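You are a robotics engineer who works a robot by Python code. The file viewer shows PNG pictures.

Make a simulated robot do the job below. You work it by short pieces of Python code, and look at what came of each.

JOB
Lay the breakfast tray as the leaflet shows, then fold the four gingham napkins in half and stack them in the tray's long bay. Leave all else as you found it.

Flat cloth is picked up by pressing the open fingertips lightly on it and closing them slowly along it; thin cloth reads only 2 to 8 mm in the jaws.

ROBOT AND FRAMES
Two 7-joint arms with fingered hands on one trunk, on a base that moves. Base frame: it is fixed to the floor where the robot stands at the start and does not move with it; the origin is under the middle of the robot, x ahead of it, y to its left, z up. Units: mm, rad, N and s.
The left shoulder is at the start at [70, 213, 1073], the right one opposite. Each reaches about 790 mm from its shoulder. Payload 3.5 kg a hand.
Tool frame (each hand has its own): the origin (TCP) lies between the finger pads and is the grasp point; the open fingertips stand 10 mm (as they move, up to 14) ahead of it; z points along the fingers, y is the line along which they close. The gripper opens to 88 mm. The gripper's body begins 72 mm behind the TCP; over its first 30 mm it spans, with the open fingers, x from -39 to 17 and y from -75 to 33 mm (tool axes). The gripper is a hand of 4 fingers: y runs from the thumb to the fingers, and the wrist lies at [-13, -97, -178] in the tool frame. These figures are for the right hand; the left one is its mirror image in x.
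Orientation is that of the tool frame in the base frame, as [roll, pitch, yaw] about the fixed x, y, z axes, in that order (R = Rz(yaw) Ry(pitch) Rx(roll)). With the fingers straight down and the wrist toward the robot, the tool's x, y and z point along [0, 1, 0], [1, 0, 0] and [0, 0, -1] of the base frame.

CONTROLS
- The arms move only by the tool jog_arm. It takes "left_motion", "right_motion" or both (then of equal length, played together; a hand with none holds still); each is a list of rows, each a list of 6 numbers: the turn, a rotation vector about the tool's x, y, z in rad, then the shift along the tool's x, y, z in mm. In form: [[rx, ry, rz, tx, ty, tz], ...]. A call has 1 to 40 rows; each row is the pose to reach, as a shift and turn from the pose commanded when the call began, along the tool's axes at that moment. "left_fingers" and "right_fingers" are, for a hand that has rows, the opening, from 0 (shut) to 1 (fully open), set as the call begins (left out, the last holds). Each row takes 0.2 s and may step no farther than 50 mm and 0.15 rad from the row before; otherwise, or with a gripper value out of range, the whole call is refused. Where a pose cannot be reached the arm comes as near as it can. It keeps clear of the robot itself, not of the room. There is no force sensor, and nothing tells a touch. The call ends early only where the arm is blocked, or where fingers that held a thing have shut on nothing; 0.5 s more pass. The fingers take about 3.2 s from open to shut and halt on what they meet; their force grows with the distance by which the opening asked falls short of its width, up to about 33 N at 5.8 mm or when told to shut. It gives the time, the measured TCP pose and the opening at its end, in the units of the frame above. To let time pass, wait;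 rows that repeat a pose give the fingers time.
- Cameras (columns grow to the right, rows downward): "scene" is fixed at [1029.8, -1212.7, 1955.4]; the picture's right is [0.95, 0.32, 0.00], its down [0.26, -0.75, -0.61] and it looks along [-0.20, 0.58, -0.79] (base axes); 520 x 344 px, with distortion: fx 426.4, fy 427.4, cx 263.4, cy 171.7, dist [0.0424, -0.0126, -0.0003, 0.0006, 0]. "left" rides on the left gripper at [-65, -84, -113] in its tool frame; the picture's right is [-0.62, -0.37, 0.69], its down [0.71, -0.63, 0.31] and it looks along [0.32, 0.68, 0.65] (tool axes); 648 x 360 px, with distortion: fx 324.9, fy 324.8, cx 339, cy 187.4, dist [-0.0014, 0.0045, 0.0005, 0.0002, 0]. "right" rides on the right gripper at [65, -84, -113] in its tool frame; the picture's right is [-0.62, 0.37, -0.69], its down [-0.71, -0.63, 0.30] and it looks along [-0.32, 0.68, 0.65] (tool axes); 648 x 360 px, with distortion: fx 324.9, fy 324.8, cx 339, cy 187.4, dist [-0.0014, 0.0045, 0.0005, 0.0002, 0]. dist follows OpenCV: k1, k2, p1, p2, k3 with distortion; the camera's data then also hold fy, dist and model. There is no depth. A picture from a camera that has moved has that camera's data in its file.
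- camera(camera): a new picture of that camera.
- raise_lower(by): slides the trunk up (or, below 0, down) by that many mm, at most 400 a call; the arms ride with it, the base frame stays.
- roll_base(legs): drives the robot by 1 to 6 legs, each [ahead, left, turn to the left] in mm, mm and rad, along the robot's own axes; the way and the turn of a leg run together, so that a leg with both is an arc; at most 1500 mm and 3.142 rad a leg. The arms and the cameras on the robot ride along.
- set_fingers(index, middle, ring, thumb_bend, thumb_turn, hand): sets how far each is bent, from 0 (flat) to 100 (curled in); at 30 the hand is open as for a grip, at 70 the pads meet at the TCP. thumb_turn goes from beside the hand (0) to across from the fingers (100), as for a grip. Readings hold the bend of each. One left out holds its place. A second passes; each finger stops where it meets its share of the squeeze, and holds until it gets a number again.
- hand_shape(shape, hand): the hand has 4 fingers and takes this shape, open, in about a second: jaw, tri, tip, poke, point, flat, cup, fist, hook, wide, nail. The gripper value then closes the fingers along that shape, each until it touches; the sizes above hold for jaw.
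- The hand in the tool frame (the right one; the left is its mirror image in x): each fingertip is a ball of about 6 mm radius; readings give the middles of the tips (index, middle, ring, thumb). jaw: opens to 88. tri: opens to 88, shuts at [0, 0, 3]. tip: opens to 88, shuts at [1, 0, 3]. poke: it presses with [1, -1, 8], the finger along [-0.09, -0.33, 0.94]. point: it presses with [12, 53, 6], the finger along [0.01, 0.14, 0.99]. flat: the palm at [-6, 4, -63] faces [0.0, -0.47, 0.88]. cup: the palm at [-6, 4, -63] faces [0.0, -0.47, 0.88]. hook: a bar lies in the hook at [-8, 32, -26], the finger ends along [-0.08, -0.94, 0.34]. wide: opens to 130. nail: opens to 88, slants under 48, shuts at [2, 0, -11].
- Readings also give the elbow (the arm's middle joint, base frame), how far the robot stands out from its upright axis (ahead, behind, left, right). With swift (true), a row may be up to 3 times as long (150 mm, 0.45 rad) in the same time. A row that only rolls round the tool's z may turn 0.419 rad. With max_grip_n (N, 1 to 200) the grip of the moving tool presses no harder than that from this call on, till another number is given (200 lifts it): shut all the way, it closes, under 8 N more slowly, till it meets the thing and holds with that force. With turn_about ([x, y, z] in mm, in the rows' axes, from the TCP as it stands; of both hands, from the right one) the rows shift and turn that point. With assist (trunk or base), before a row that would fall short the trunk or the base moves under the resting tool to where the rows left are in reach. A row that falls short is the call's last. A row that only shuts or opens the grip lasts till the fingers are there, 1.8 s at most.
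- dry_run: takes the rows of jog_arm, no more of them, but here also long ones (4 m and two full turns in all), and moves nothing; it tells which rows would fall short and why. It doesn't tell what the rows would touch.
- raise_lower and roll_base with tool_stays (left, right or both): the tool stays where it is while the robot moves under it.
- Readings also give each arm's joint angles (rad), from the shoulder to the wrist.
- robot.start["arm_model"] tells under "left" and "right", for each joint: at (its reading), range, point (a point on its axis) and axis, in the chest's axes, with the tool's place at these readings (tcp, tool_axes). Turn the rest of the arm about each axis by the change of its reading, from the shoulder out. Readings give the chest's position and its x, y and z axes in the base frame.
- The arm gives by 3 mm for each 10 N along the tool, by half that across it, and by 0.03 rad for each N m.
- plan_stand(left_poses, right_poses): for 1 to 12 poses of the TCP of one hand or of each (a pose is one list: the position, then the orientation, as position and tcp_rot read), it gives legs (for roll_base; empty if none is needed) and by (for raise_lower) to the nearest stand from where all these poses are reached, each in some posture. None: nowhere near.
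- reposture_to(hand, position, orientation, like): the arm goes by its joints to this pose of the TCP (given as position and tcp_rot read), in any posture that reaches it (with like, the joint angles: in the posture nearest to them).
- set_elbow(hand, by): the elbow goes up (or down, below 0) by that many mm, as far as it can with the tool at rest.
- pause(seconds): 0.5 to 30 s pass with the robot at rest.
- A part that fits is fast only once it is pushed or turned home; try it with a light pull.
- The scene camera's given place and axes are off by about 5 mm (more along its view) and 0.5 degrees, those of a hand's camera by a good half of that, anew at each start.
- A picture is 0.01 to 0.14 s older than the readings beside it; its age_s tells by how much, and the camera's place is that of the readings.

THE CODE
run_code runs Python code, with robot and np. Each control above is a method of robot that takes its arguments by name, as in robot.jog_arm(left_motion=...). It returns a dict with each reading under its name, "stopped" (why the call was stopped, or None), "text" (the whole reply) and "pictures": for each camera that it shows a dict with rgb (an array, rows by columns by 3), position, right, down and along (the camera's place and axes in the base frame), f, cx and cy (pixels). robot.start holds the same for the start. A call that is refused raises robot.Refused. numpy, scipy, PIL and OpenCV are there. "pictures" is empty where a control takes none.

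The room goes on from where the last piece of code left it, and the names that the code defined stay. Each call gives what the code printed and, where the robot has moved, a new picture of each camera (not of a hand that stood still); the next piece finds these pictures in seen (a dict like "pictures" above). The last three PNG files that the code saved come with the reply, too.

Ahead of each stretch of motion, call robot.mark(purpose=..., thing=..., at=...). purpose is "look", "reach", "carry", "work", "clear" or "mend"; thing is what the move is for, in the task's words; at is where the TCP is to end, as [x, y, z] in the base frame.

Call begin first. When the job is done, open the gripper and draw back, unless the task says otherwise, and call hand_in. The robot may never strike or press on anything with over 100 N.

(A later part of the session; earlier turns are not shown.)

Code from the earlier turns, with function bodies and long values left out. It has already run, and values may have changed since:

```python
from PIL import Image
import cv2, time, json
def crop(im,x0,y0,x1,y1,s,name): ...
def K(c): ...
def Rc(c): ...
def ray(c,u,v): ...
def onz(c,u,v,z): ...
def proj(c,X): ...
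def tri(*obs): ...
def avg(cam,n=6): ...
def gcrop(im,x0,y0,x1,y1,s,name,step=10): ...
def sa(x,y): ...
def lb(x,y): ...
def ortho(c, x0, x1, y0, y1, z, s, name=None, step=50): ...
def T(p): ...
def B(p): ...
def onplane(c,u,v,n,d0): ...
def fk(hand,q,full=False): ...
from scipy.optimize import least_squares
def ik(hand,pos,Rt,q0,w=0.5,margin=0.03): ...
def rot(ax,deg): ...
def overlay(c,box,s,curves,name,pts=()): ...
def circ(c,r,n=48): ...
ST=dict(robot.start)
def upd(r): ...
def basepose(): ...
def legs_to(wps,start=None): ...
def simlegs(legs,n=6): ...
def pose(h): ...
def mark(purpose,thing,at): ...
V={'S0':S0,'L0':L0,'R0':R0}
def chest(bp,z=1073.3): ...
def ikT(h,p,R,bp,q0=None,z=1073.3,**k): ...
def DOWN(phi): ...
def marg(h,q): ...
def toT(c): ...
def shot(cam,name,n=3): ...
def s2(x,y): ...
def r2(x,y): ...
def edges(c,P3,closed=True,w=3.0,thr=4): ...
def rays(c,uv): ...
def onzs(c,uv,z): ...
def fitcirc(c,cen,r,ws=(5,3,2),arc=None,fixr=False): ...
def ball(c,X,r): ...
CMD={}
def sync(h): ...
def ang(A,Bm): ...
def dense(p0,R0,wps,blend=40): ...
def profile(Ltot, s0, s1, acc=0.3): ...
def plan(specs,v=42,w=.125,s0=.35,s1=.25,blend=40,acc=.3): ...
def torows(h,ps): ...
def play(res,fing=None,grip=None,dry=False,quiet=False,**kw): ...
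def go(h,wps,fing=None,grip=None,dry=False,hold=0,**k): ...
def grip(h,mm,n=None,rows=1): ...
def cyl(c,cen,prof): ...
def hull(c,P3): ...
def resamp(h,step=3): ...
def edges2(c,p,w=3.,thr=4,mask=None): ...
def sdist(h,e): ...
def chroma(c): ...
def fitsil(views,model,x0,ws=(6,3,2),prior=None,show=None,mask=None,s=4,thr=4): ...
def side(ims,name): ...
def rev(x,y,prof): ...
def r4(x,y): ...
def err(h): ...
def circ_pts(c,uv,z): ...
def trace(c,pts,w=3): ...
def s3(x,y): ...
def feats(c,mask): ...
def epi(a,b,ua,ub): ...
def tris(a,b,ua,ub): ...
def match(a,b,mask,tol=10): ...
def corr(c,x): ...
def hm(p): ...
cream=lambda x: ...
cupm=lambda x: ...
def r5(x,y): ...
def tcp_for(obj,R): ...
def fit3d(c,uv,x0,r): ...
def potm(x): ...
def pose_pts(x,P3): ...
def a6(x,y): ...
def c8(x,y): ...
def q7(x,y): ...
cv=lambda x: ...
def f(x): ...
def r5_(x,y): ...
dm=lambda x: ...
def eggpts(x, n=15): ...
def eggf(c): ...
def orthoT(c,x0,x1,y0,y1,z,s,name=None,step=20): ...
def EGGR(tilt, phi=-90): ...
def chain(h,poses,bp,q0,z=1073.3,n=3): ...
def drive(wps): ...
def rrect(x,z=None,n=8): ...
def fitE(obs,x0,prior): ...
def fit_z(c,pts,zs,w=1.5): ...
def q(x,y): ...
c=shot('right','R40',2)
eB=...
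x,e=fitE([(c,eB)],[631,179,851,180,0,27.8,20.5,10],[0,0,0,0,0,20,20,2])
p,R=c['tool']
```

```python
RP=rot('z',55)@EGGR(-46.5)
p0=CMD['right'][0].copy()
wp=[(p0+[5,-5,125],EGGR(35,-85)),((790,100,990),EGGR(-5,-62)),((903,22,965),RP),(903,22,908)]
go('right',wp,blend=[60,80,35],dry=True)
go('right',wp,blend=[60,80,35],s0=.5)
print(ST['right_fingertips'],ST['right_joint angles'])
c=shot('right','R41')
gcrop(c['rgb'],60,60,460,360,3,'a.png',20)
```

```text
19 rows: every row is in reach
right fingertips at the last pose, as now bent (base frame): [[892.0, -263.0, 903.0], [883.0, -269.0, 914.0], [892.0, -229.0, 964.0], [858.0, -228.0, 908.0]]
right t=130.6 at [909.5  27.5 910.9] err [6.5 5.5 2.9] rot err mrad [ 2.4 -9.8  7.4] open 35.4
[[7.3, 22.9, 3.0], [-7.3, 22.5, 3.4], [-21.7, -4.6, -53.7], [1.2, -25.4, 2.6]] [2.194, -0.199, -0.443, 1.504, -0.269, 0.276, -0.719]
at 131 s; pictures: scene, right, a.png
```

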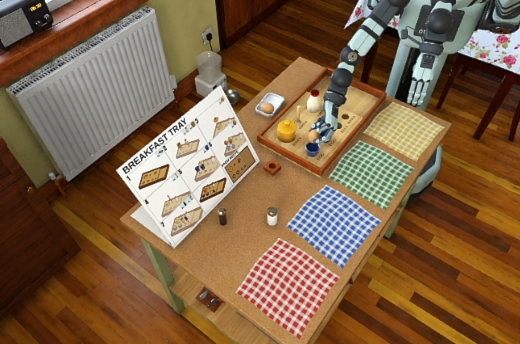

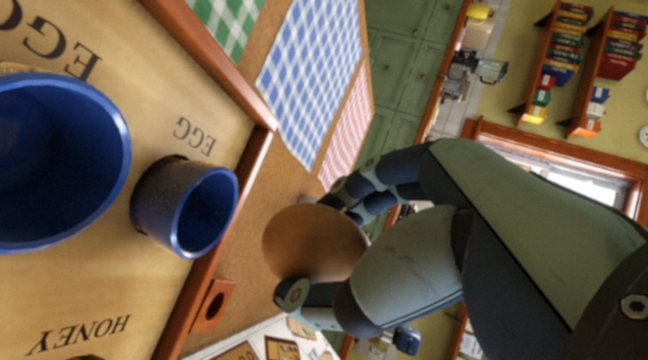

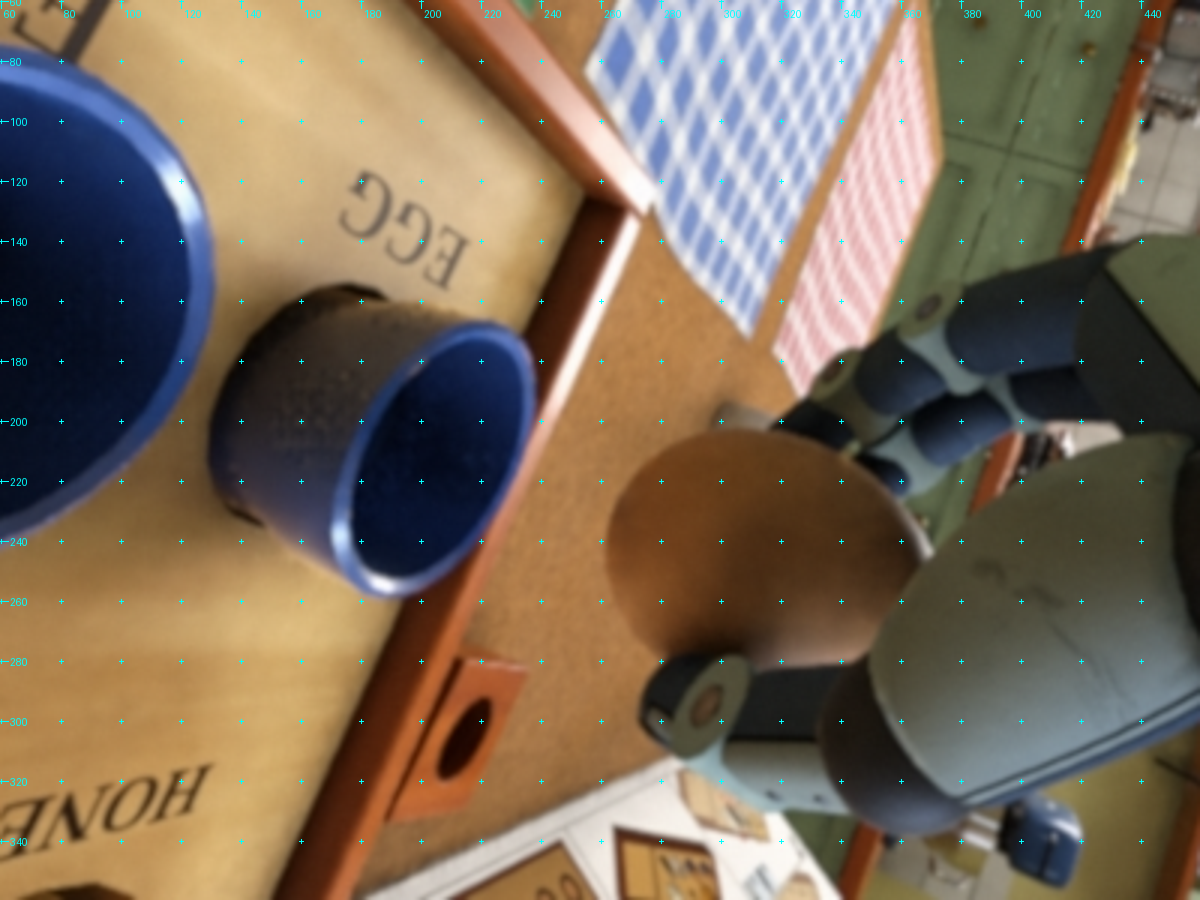

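```python
c=V['R41']
def q(x,y): return (60+x/3-.5,60+y/3-.5)
e1=trace(c,[q(*p) for p in[(395,375),(440,332),(490,321),(525,350),(536,410),(515,490),(465,560),(400,597),(350,582),(331,530),(345,460),(370,410)]],1.5)
e2=trace(c,[(2,76),(40,72),(80,80),(113,105),(130,145),(124,190),(90,225),(40,248),(3,253)],3)
for z in(848,851,854,857): print(z,circ_pts(c,e1,z),circ_pts(c,e2,z))
print(fit3d(c,e1,[908,22,854],24.3))
eE=trace(c,[q(*p) for p in[(660,655),(620,605),(607,540),(628,480),(680,442),(745,429),(820,445),(880,485),(920,540)]],2)
def eggv(x): 
    P3=eggpts(np.array([0,0,0,0,90,27.8,20.5,10.]));return pose_pts(x,P3)
f=lambda x:np.r_[sdist(hull(c,eggv(x)),eE),x[3:]*.2]
s=least_squares(f,[908,27,909,0,0],loss='soft_l1',jac=lambda x:np.stack([(f(x+d)-f(x-d))/.1 for d in np.eye(len(x))*.05],1));print('egg',s.x)
p,R=c['tool'];print(p+R@[0,-1.5,2.5])
```

```text
848 (array([905.3,  27. ,  24.9]), np.float64(0.2235632343720546)) (array([906.4, 107.6,  24.3]), np.float64(0.13647071622057894))
851 (array([905.5,  31.9,  24.1]), np.float64(0.22139306614717746)) (array([906.6, 109.9,  23.5]), np.float64(0.13229701793584425))
854 (array([905.7,  36.8,  23.3]), np.float64(0.21898781660406108)) (array([906.8, 112.2,  22.7]), np.float64(0.12809568315077868))
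857 (array([905.9,  41.7,  22.5]), np.float64(0.21628707379437273)) (array([906.9, 114.5,  21.9]), np.float64(0.12386461392048176))
[905.5  30.4 850.2  -2.1   0.8]
egg [907.4  28.  908.3  -0.9  11.5]
[907.3  26.8 909.2]
at 131 s; pictures: none, as the robot has not moved
```

```python
p0=CMD['right'][0].copy()
go('right',[p0+[-1.9,1.2,-14],p0+[-1.9,1.2,-49]],v=12,blend=6,s1=.2,acc=.2)
c=shot('right','R42',2)
gcrop(c['rgb'],160,140,420,360,4,'a.png',20)
```

```text
right t=132.5 at [907.8  27.9 863.1] err [6.7 4.7 4.1] rot err mrad [  1.2 -11.5   4.6] open 35.4
at 132 s; pictures: scene, right, a.png
```

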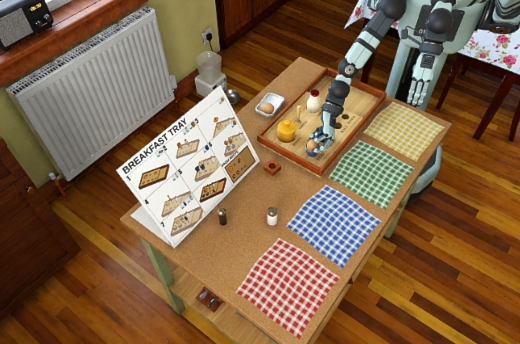

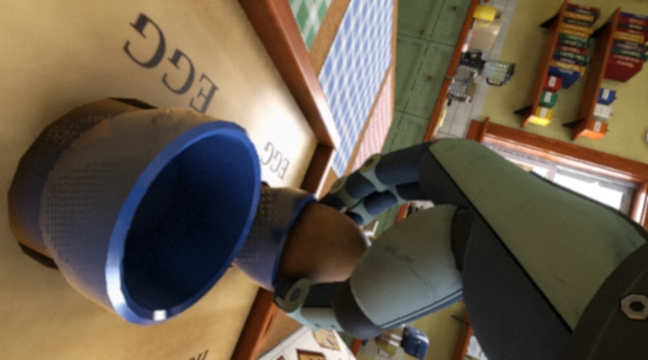

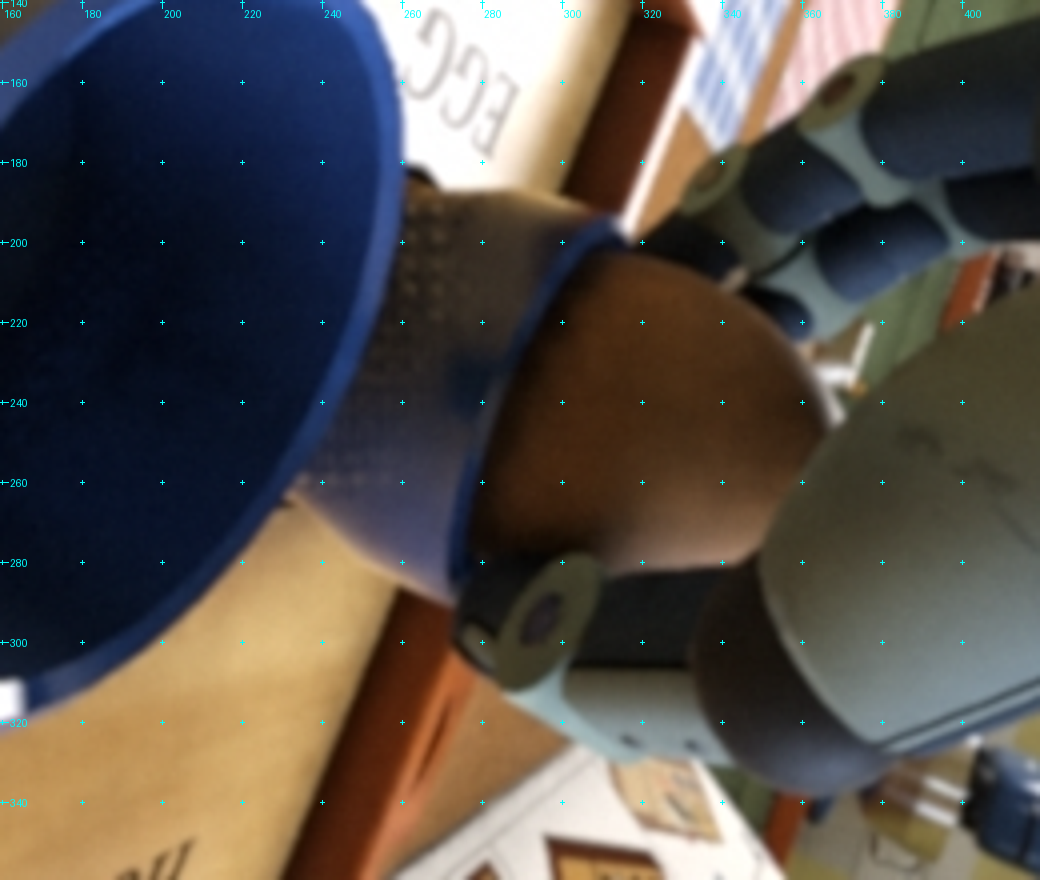

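```python
mark('clear','egg',[903,35,950])
grip('right',54)
c=shot('right','R43',2)
p0=CMD['right'][0].copy()
mark('reach','second egg',[640,120,822])
RE=EGGR(45,-87)
wp=[(p0+[8,12,105],RP),((790,95,990),EGGR(-5,-62)),((620,120,965),EGGR(38,-85)),((615,118,868),RE)]
go('right',wp,blend=[40,80,50],s0=.25,acc=.25)
c2=shot('right','R44');S=shot('scene','S2',3)
gcrop(c['rgb'],200,140,420,360,3,'a.png',20)
gcrop(c2['rgb'],20,0,460,360,3,'b.png',20)
```

```text
right t=134.0 at [907.2  28.1 862.2] err [6.1 4.9 3.2] rot err mrad [ 1.2 -9.8  5.2] open 53.6
right t=139.2 at [621.1 120.9 868.2] err [6.1 2.9 0.2] rot err mrad [ 1.4 -5.5  7.2] open 53.9
at 139 s; pictures: scene, right, a.png, b.png
```

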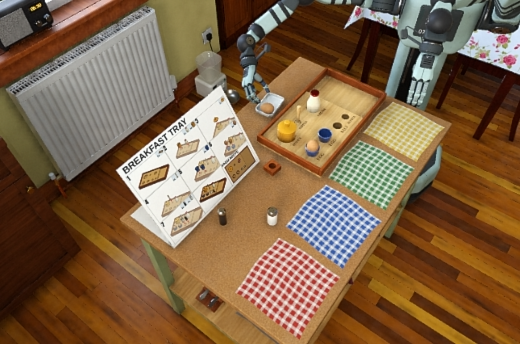

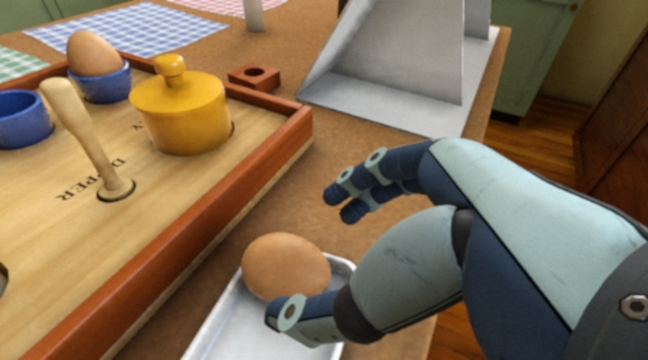

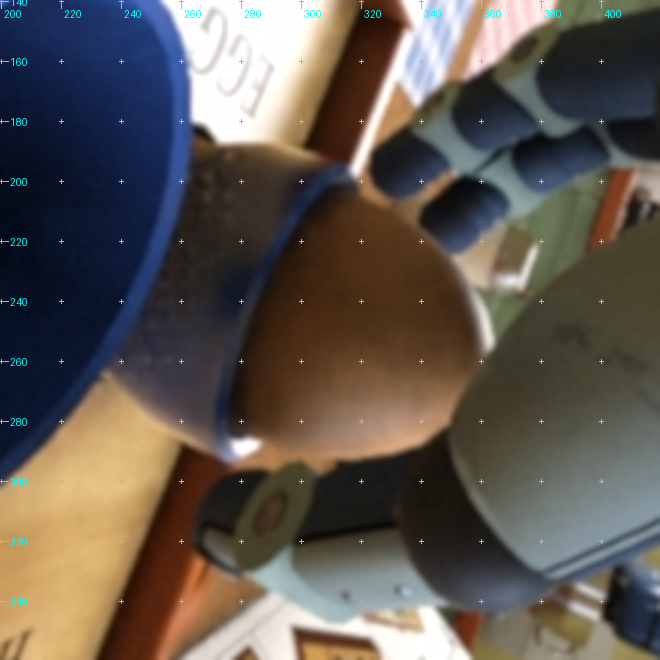

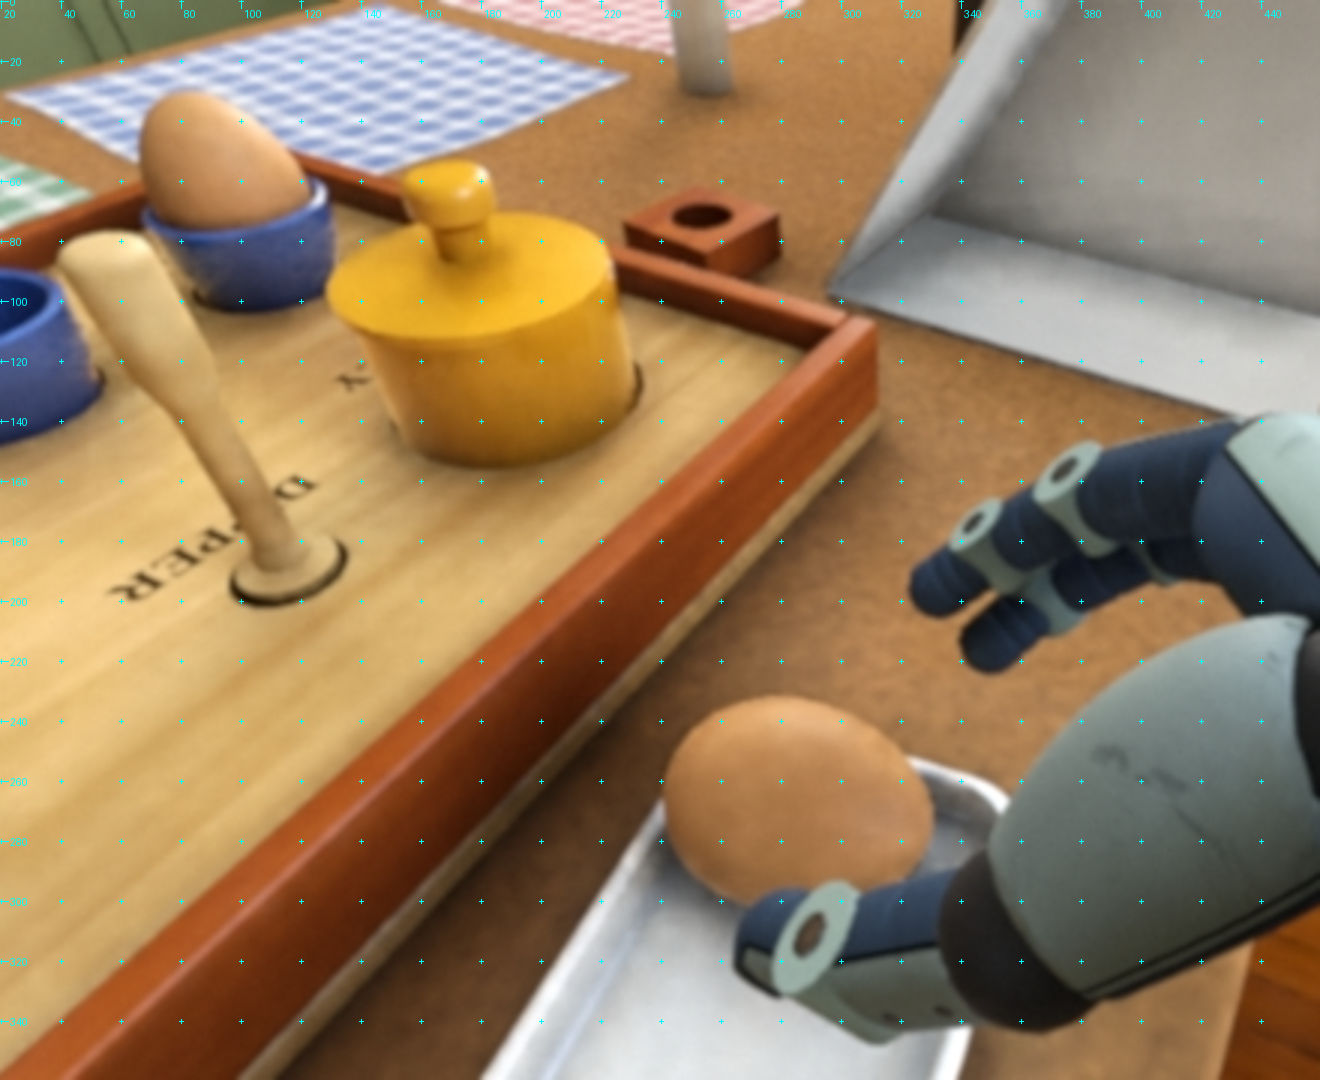

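```python
c=V['R44']
def q(x,y): return (20+x/3-.5,y/3-.5)
eA=trace(c,[q(*p) for p in[(735,898),(685,860),(663,800),(678,745),(725,708),(790,695),(860,714),(912,758),(934,815),(922,862)]],2)
for pr in([0,0,0,0,1,20,20,2],[0,0,5,0,1,20,20,2]):
    x,e=fitE([(c,eA)],[641,118,822.5,200,0,27.8,20.5,10],pr);print(x,e)
xA=x
xs,e=fitsil([S],lambda x:[eggpts(x)],[640,124,824,200,0,27.8,20.5,10],prior=[0,0,10,0,1,10,10,2],ws=(2,1.5),show='b.png',s=16);print('scene',xs)
overlay(c,(220,210,380,330),6,[eggpts(x)[cv2.convexHull(proj(c,eggpts(x)).astype(np.float32),returnPoints=False).ravel()]],'a.png')
```

```text
[649.3 114.2 820.5 193.2   0.2  27.8  20.5  10.1] 0.20371278453564212
[648.3 115.3 822.4 190.7   0.8  27.8  20.5  10. ] 0.23728135298053912
scene [643.9 118.3 824.  176.7   0.   27.8  20.5  10. ]
at 139 s; pictures: b.png, a.png
```

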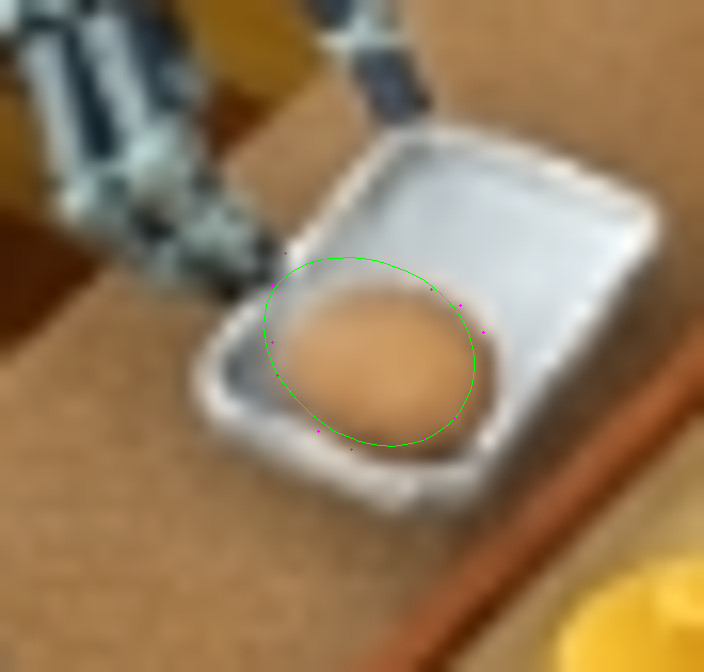

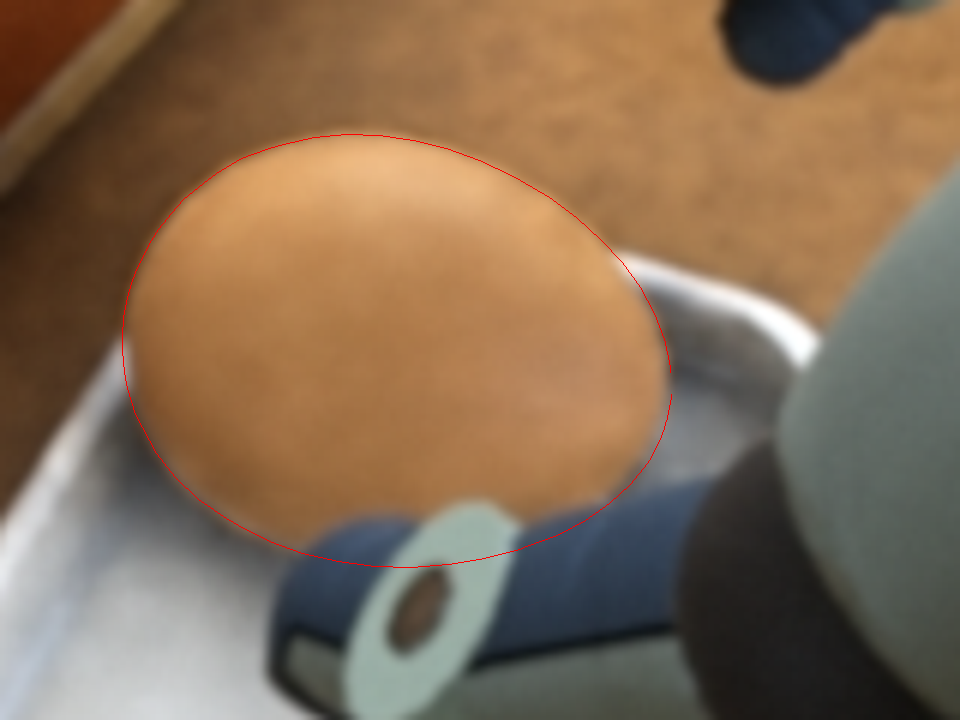

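```python
RE=EGGR(45,-75)
t=tcp_for([646.8,115.3,824.3],RE)-3*RE[:,2]-err('right')-[0,0,1.2]
go('right',[(t+[-6,-1,24],RE),t],v=14,w=.08,blend=10)
c=shot('right','R45',2)
def q(x,y): return (220+x/4-.5,140+y/4-.5)
x,e=fitsil([c],lambda x:[eggpts(x)],[648,115,823,196,0,27.8,20.5,10],prior=[0,0,0,0,1,20,20,2],ws=(5,3,2),show='b.png',mask=lambda p:p[1]>272 or p[0]>345);print(x,e)
p,R=c['tool'];print('in tool',(x[:3]-p)@R)
gcrop(c['rgb'],220,140,460,360,4,'a.png',20)
```

```text
right t=140.9 at [645.  114.1 825.7] err [5.8 3.6 0.5] rot err mrad [  4.8 -10.7   6.5] open 53.9
[646.  117.6 823.1 189.4  -0.   27.8  20.5  10. ] 0.0979286457613524
in tool [-0.6 -3.   3.1]
at 141 s; pictures: scene, right, b.png, a.png
```

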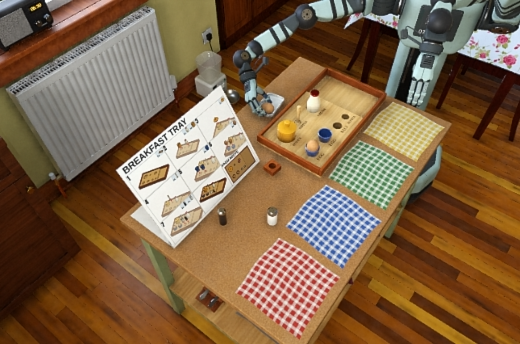

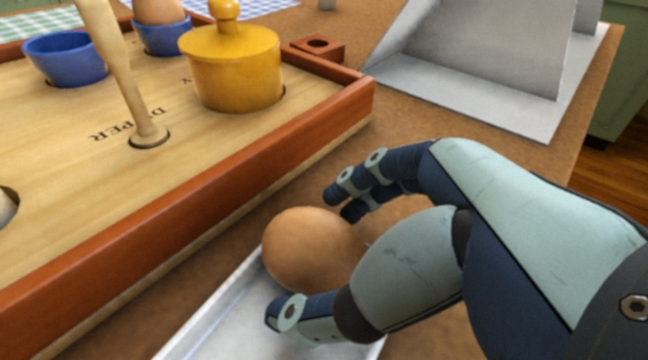

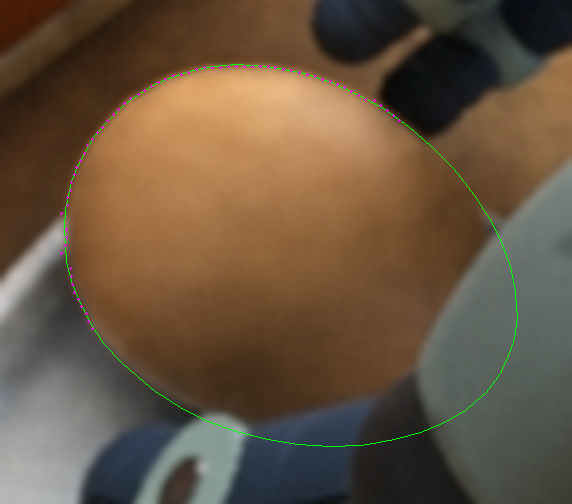

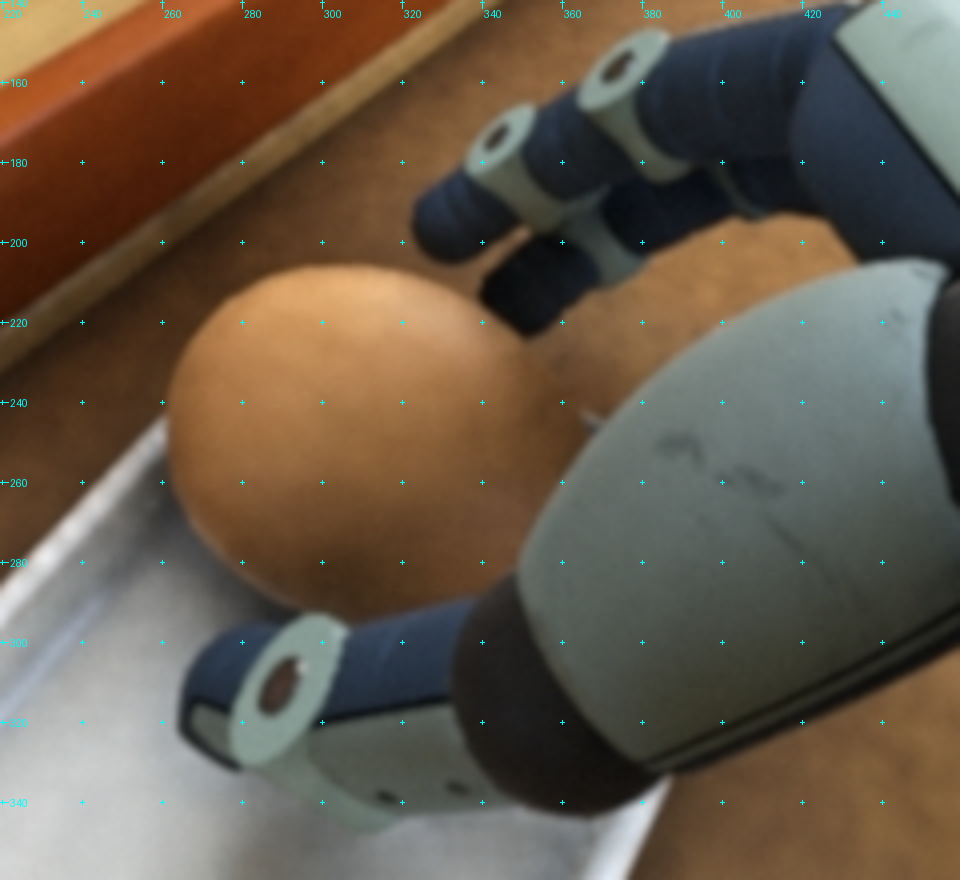

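```python
play({'right':[(CMD['right'][0]+[-0.3,1.4,0],CMD['right'][1])]*7},20,6)
print(ST['right_fingertips'],ST['right_bend'])
if 30<ST['right_opening']<40:
    mark('carry','second egg',[908,108,863])
    go('right',[CMD['right'][0]+[0,0,28]],v=16,s1=.6)
c=shot('right','R46',2)
x,e=fitsil([c],lambda x:[eggpts(x)],[646,117,851,192,0,27.8,20.5,10],prior=[0,0,0,0,.2,20,20,2],ws=(5,3,2),show='b.png',mask=lambda p:p[1]>272 or p[0]>368);print(x,e)
p,R=c['tool'];print('in tool',(x[:3]-p)@R)
```

```text
right t=142.6 at [645.  114.9 826.5] err [6.1 2.9 1.3] rot err mrad [  3.1 -10.2   6.9] open 35.5
[[7.4, 21.5, 3.8], [-7.1, 23.3, 2.4], [-20.7, -5.9, -51.5], [0.2, -24.7, 2.9]] [55.0, 53.0, 100.0, 55.0, 100.0]
right t=143.9 at [644.5 115.1 854.1] err [5.6 3.1 0.9] rot err mrad [ 4.5 -9.8  6.5] open 34.6
[645.2 118.3 850.6 187.3   0.7  27.8  20.5  10. ] 0.22401613553547572
in tool [-1.5 -2.9  3.5]
at 144 s; pictures: scene, right, b.png
```

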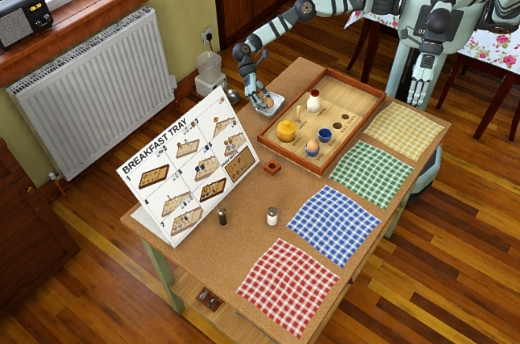

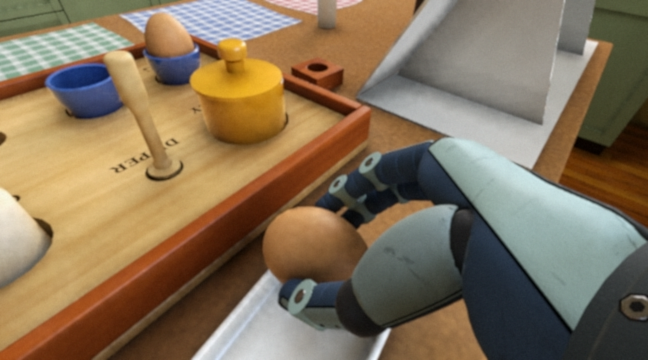

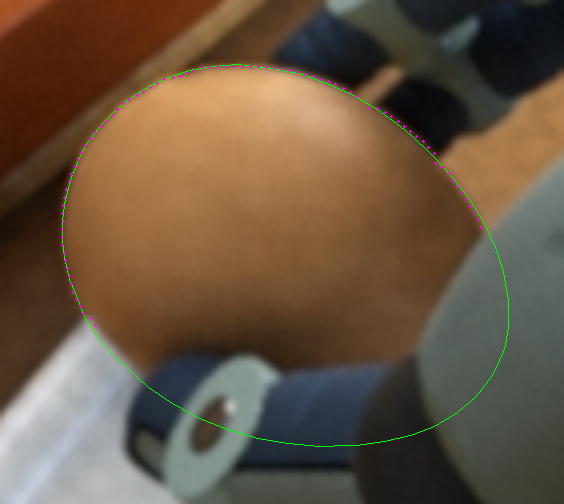

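```python
p0=CMD['right'][0].copy()
wp=[(p0+[5,0,125],EGGR(35,-74)),((790,125,990),EGGR(-5,-56)),((902,103,965),RP),(902,103,906)]
go('right',wp,blend=[60,80,35],dry=True)
go('right',wp,blend=[60,80,35],s0=.5)
c=shot('right','R47')
gcrop(c['rgb'],60,60,460,360,3,'a.png',20)
```

```text
19 rows: every row is in reach
right fingertips at the last pose, as now bent (base frame): [[915.0, -186.0, 901.0], [906.0, -192.0, 913.0], [915.0, -151.0, 962.0], [882.0, -152.0, 908.0]]
right t=147.9 at [908.5 109.2 909.8] err [6.5 6.2 3.8] rot err mrad [ 1.6 -7.5  3. ] open 32.5
at 148 s; pictures: scene, right, a.png
```

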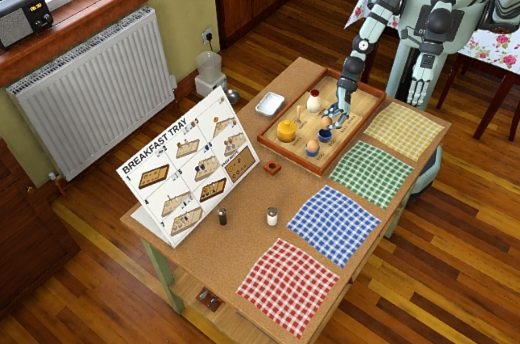

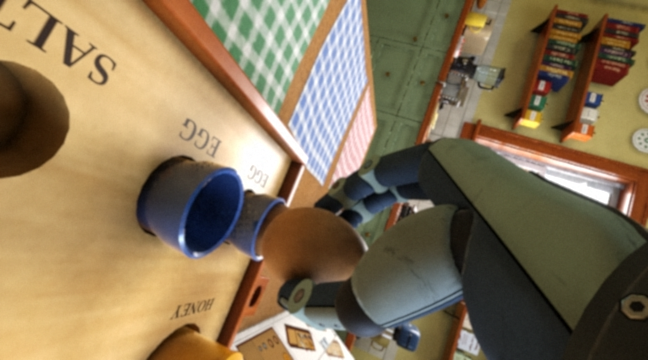

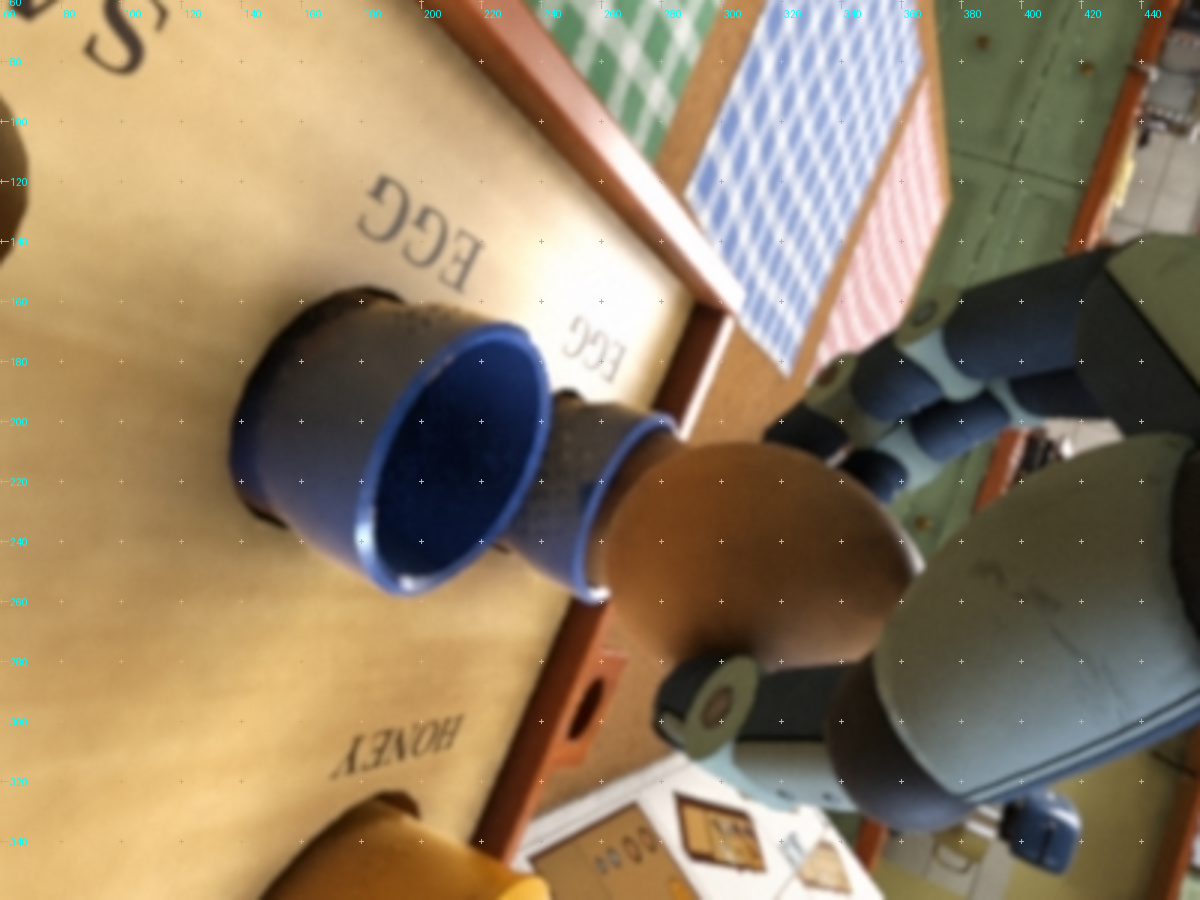

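```python
c=V['R47']
def q(x,y): return (60+x/3-.5,60+y/3-.5)
e1=trace(c,[q(*p) for p in[(420,372),(462,334),(505,323),(540,350),(551,405),(532,480),(480,555),(415,596),(372,582),(354,530),(368,460),(393,410)]],1.5)
for z in(846,849,852): print(z,circ_pts(c,e1,z))
eE=trace(c,[q(*p) for p in[(665,660),(622,610),(606,550),(628,490),(680,453),(745,441),(820,458),(878,495),(912,550)]],2)
s=least_squares(lambda x:np.r_[sdist(hull(c,eggv(x)),eE),x[3:]*.2],[906,109,909,0,0],loss='soft_l1',diff_step=[1e-4,1e-3,1e-4,1,1] and None,x_scale=1.,jac=lambda x:np.stack([(np.r_[sdist(hull(c,eggv(x+d)),eE),(x+d)[3:]*.2]-np.r_[sdist(hull(c,eggv(x-d)),eE),(x-d)[3:]*.2])/.1 for d in np.eye(5)*.05],1));print('egg',s.x)
p,R=c['tool'];print(p+R@[-1,-2.5,3.2])
```

```text
846 (array([904.6, 101.9,  25.8]), np.float64(0.2602471773700117))
849 (array([904.8, 107. ,  25. ]), np.float64(0.25672397665197977))
852 (array([905. , 112.1,  24.1]), np.float64(0.2533454937379567))
egg [905.5  96.5 902.5   7.2   2.8]
[904.7 108.2 908.3]
at 148 s; pictures: none, as the robot has not moved
```

```python
p0=CMD['right'][0].copy()
go('right',[p0+[-.8,1.2,-14],p0+[-.8,1.2,-47]],v=12,blend=6,s1=.2,acc=.2)
c=shot('right','R48',2)
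gcrop(c['rgb'],160,140,420,360,4,'a.png',20)
```

```text
right t=150.0 at [908.8 110.3 863.7] err [7.6 6.1 4.7] rot err mrad [  0.4 -10.9  10.6] open 34.9
at 150 s; pictures: scene, right, a.png
```

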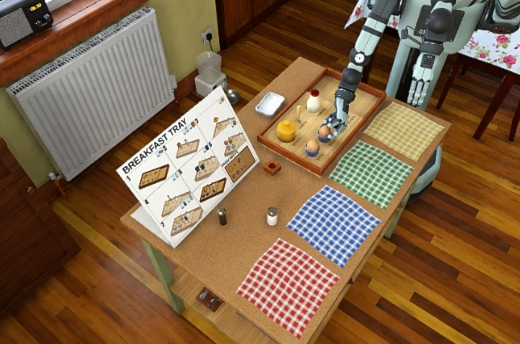

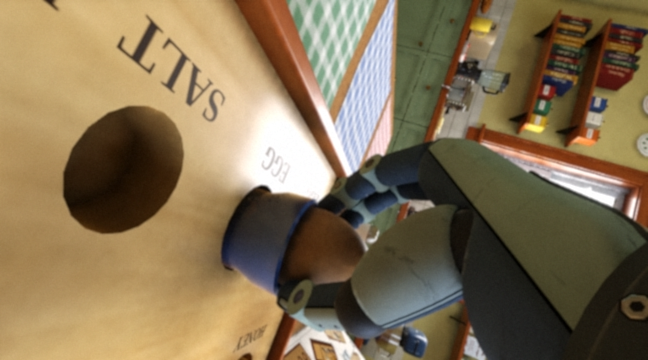

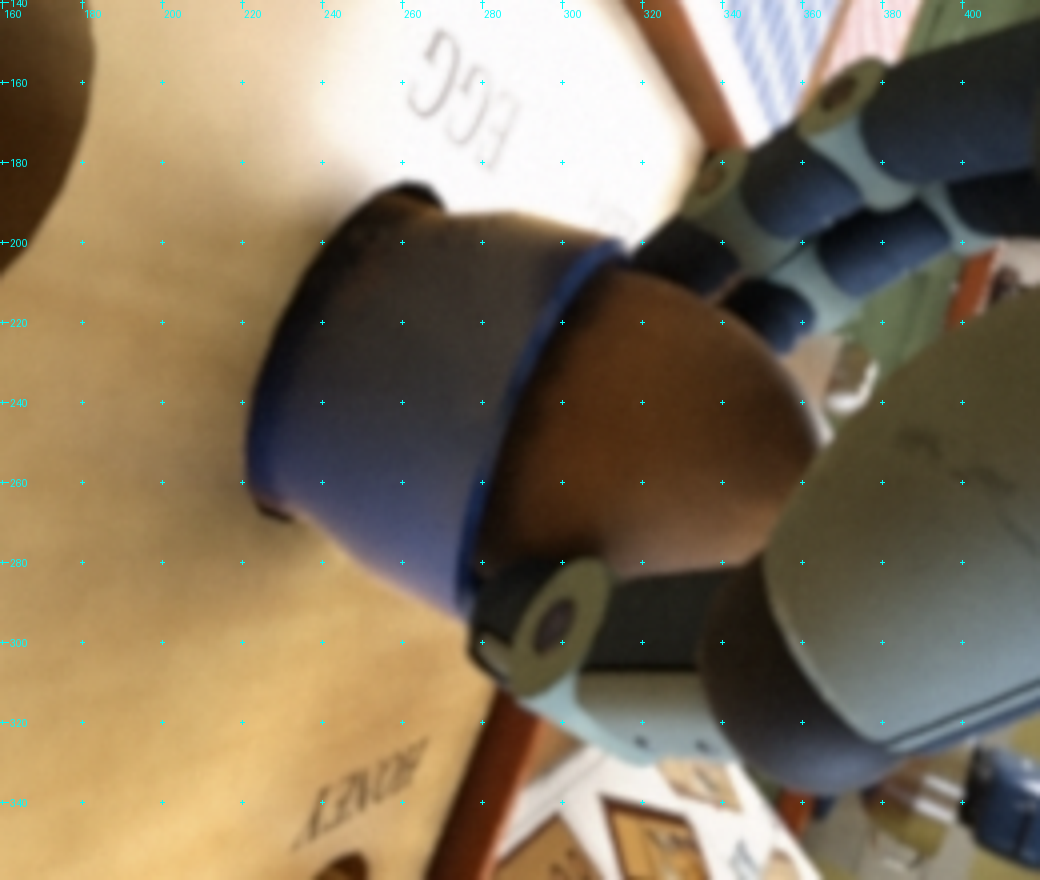

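```python
mark('clear','second egg',[840,230,1000])
grip('right',54)
p0=CMD['right'][0].copy()
wp=[(p0+[8,12,105],RP),((830,240,1005),DOWN(-60))]
go('right',wp,blend=45,s0=.25,acc=.25)
c=shot('right','R49');S=shot('scene','S3',6);L5=shot('left','L5',3)
gcrop(S['rgb'],245,55,395,185,7,'a.png')
gcrop(L5['rgb'],330,0,648,360,4,'b.png',20)
```

```text
right t=152.0 at [907.2 110.1 861.6] err [6.  5.9 2.6] rot err mrad [ 1.6 -9.2 10.4] open 54.7
right t=155.0 at [ 833.1  245.2 1007.5] err [3.1 5.2 2.5] rot err mrad [ 3.2 -8.6  6.8] open 54.7
at 155 s; pictures: scene, right, a.png, b.png
```

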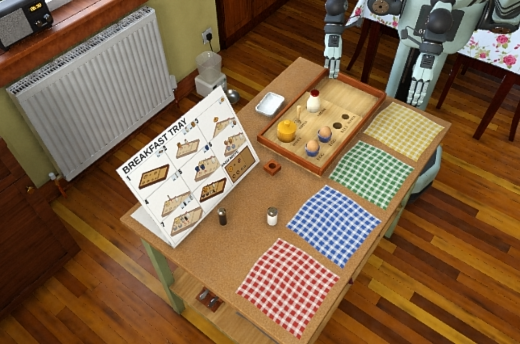

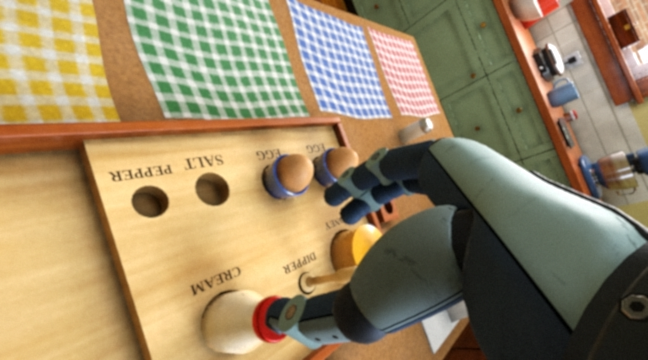

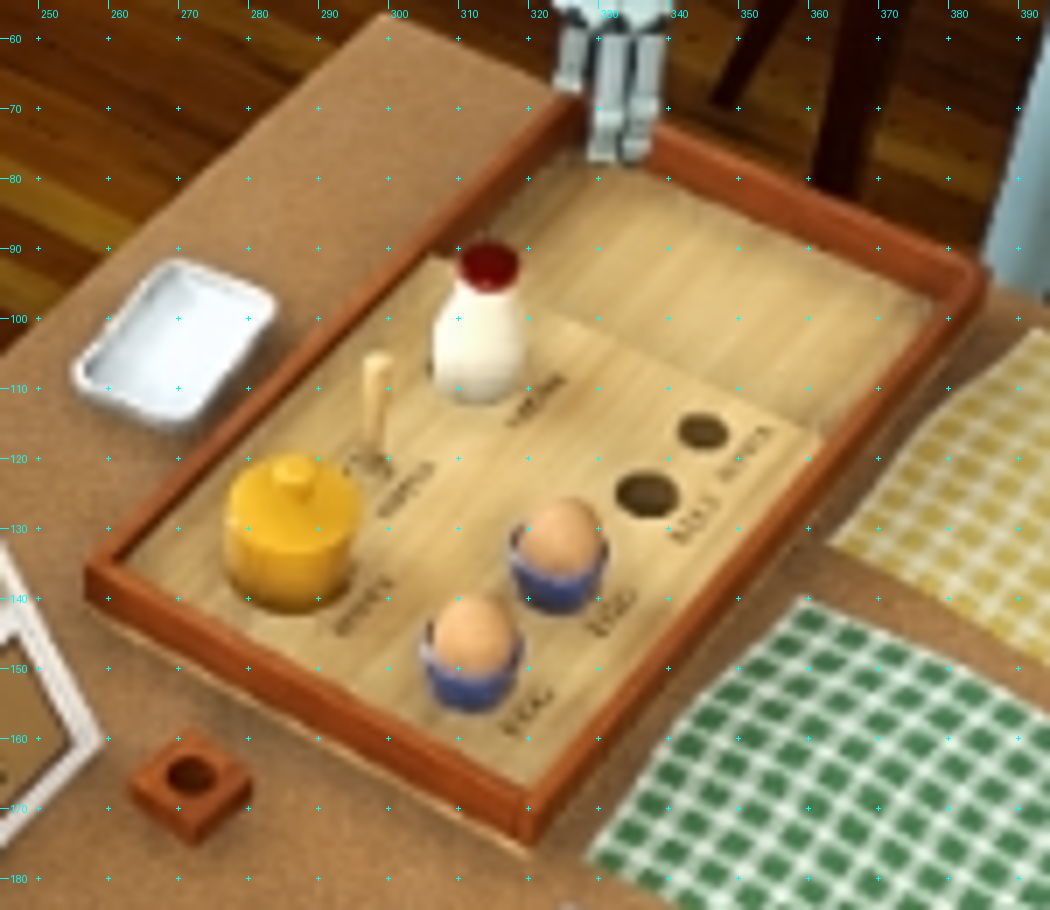

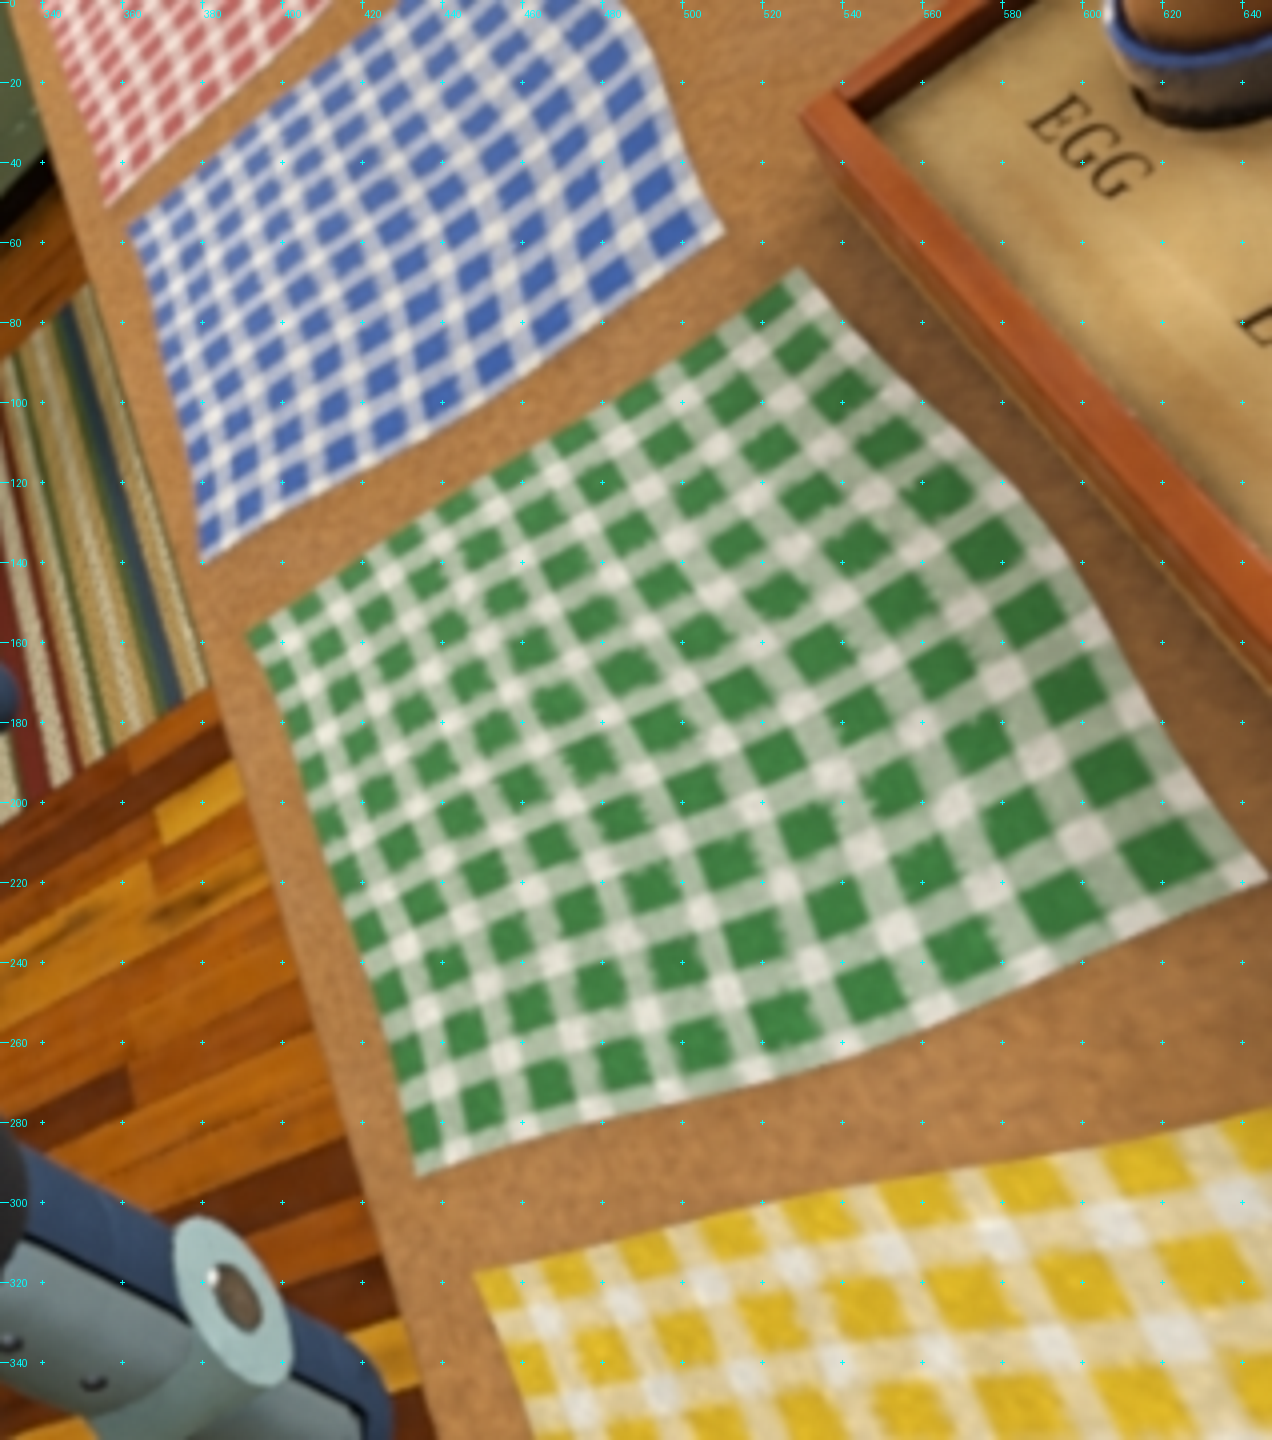

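```python
a=orthoT(V['S0'],970,1260,-540,490,803,1.5,'a.png',50)
b=orthoT(V['L5'],970,1260,-540,490,803,1.5,'b.png',50)
c_=orthoT(V['R49'],970,1260,-540,490,800,1.5,'c.png',50)
d=orthoT(V['R47'],970,1260,-540,490,797,1.5,'d.png',50)
ims=[Image.open(x+'.png') for x in 'abc'];O=Image.new('RGB',(ims[0].width,sum(i.height for i in ims)))
for i,im in enumerate(ims):O.paste(im,(0,i*im.height))
O.save('e.png')
```

```text
at 155 s; pictures: c.png, d.png, e.png
```

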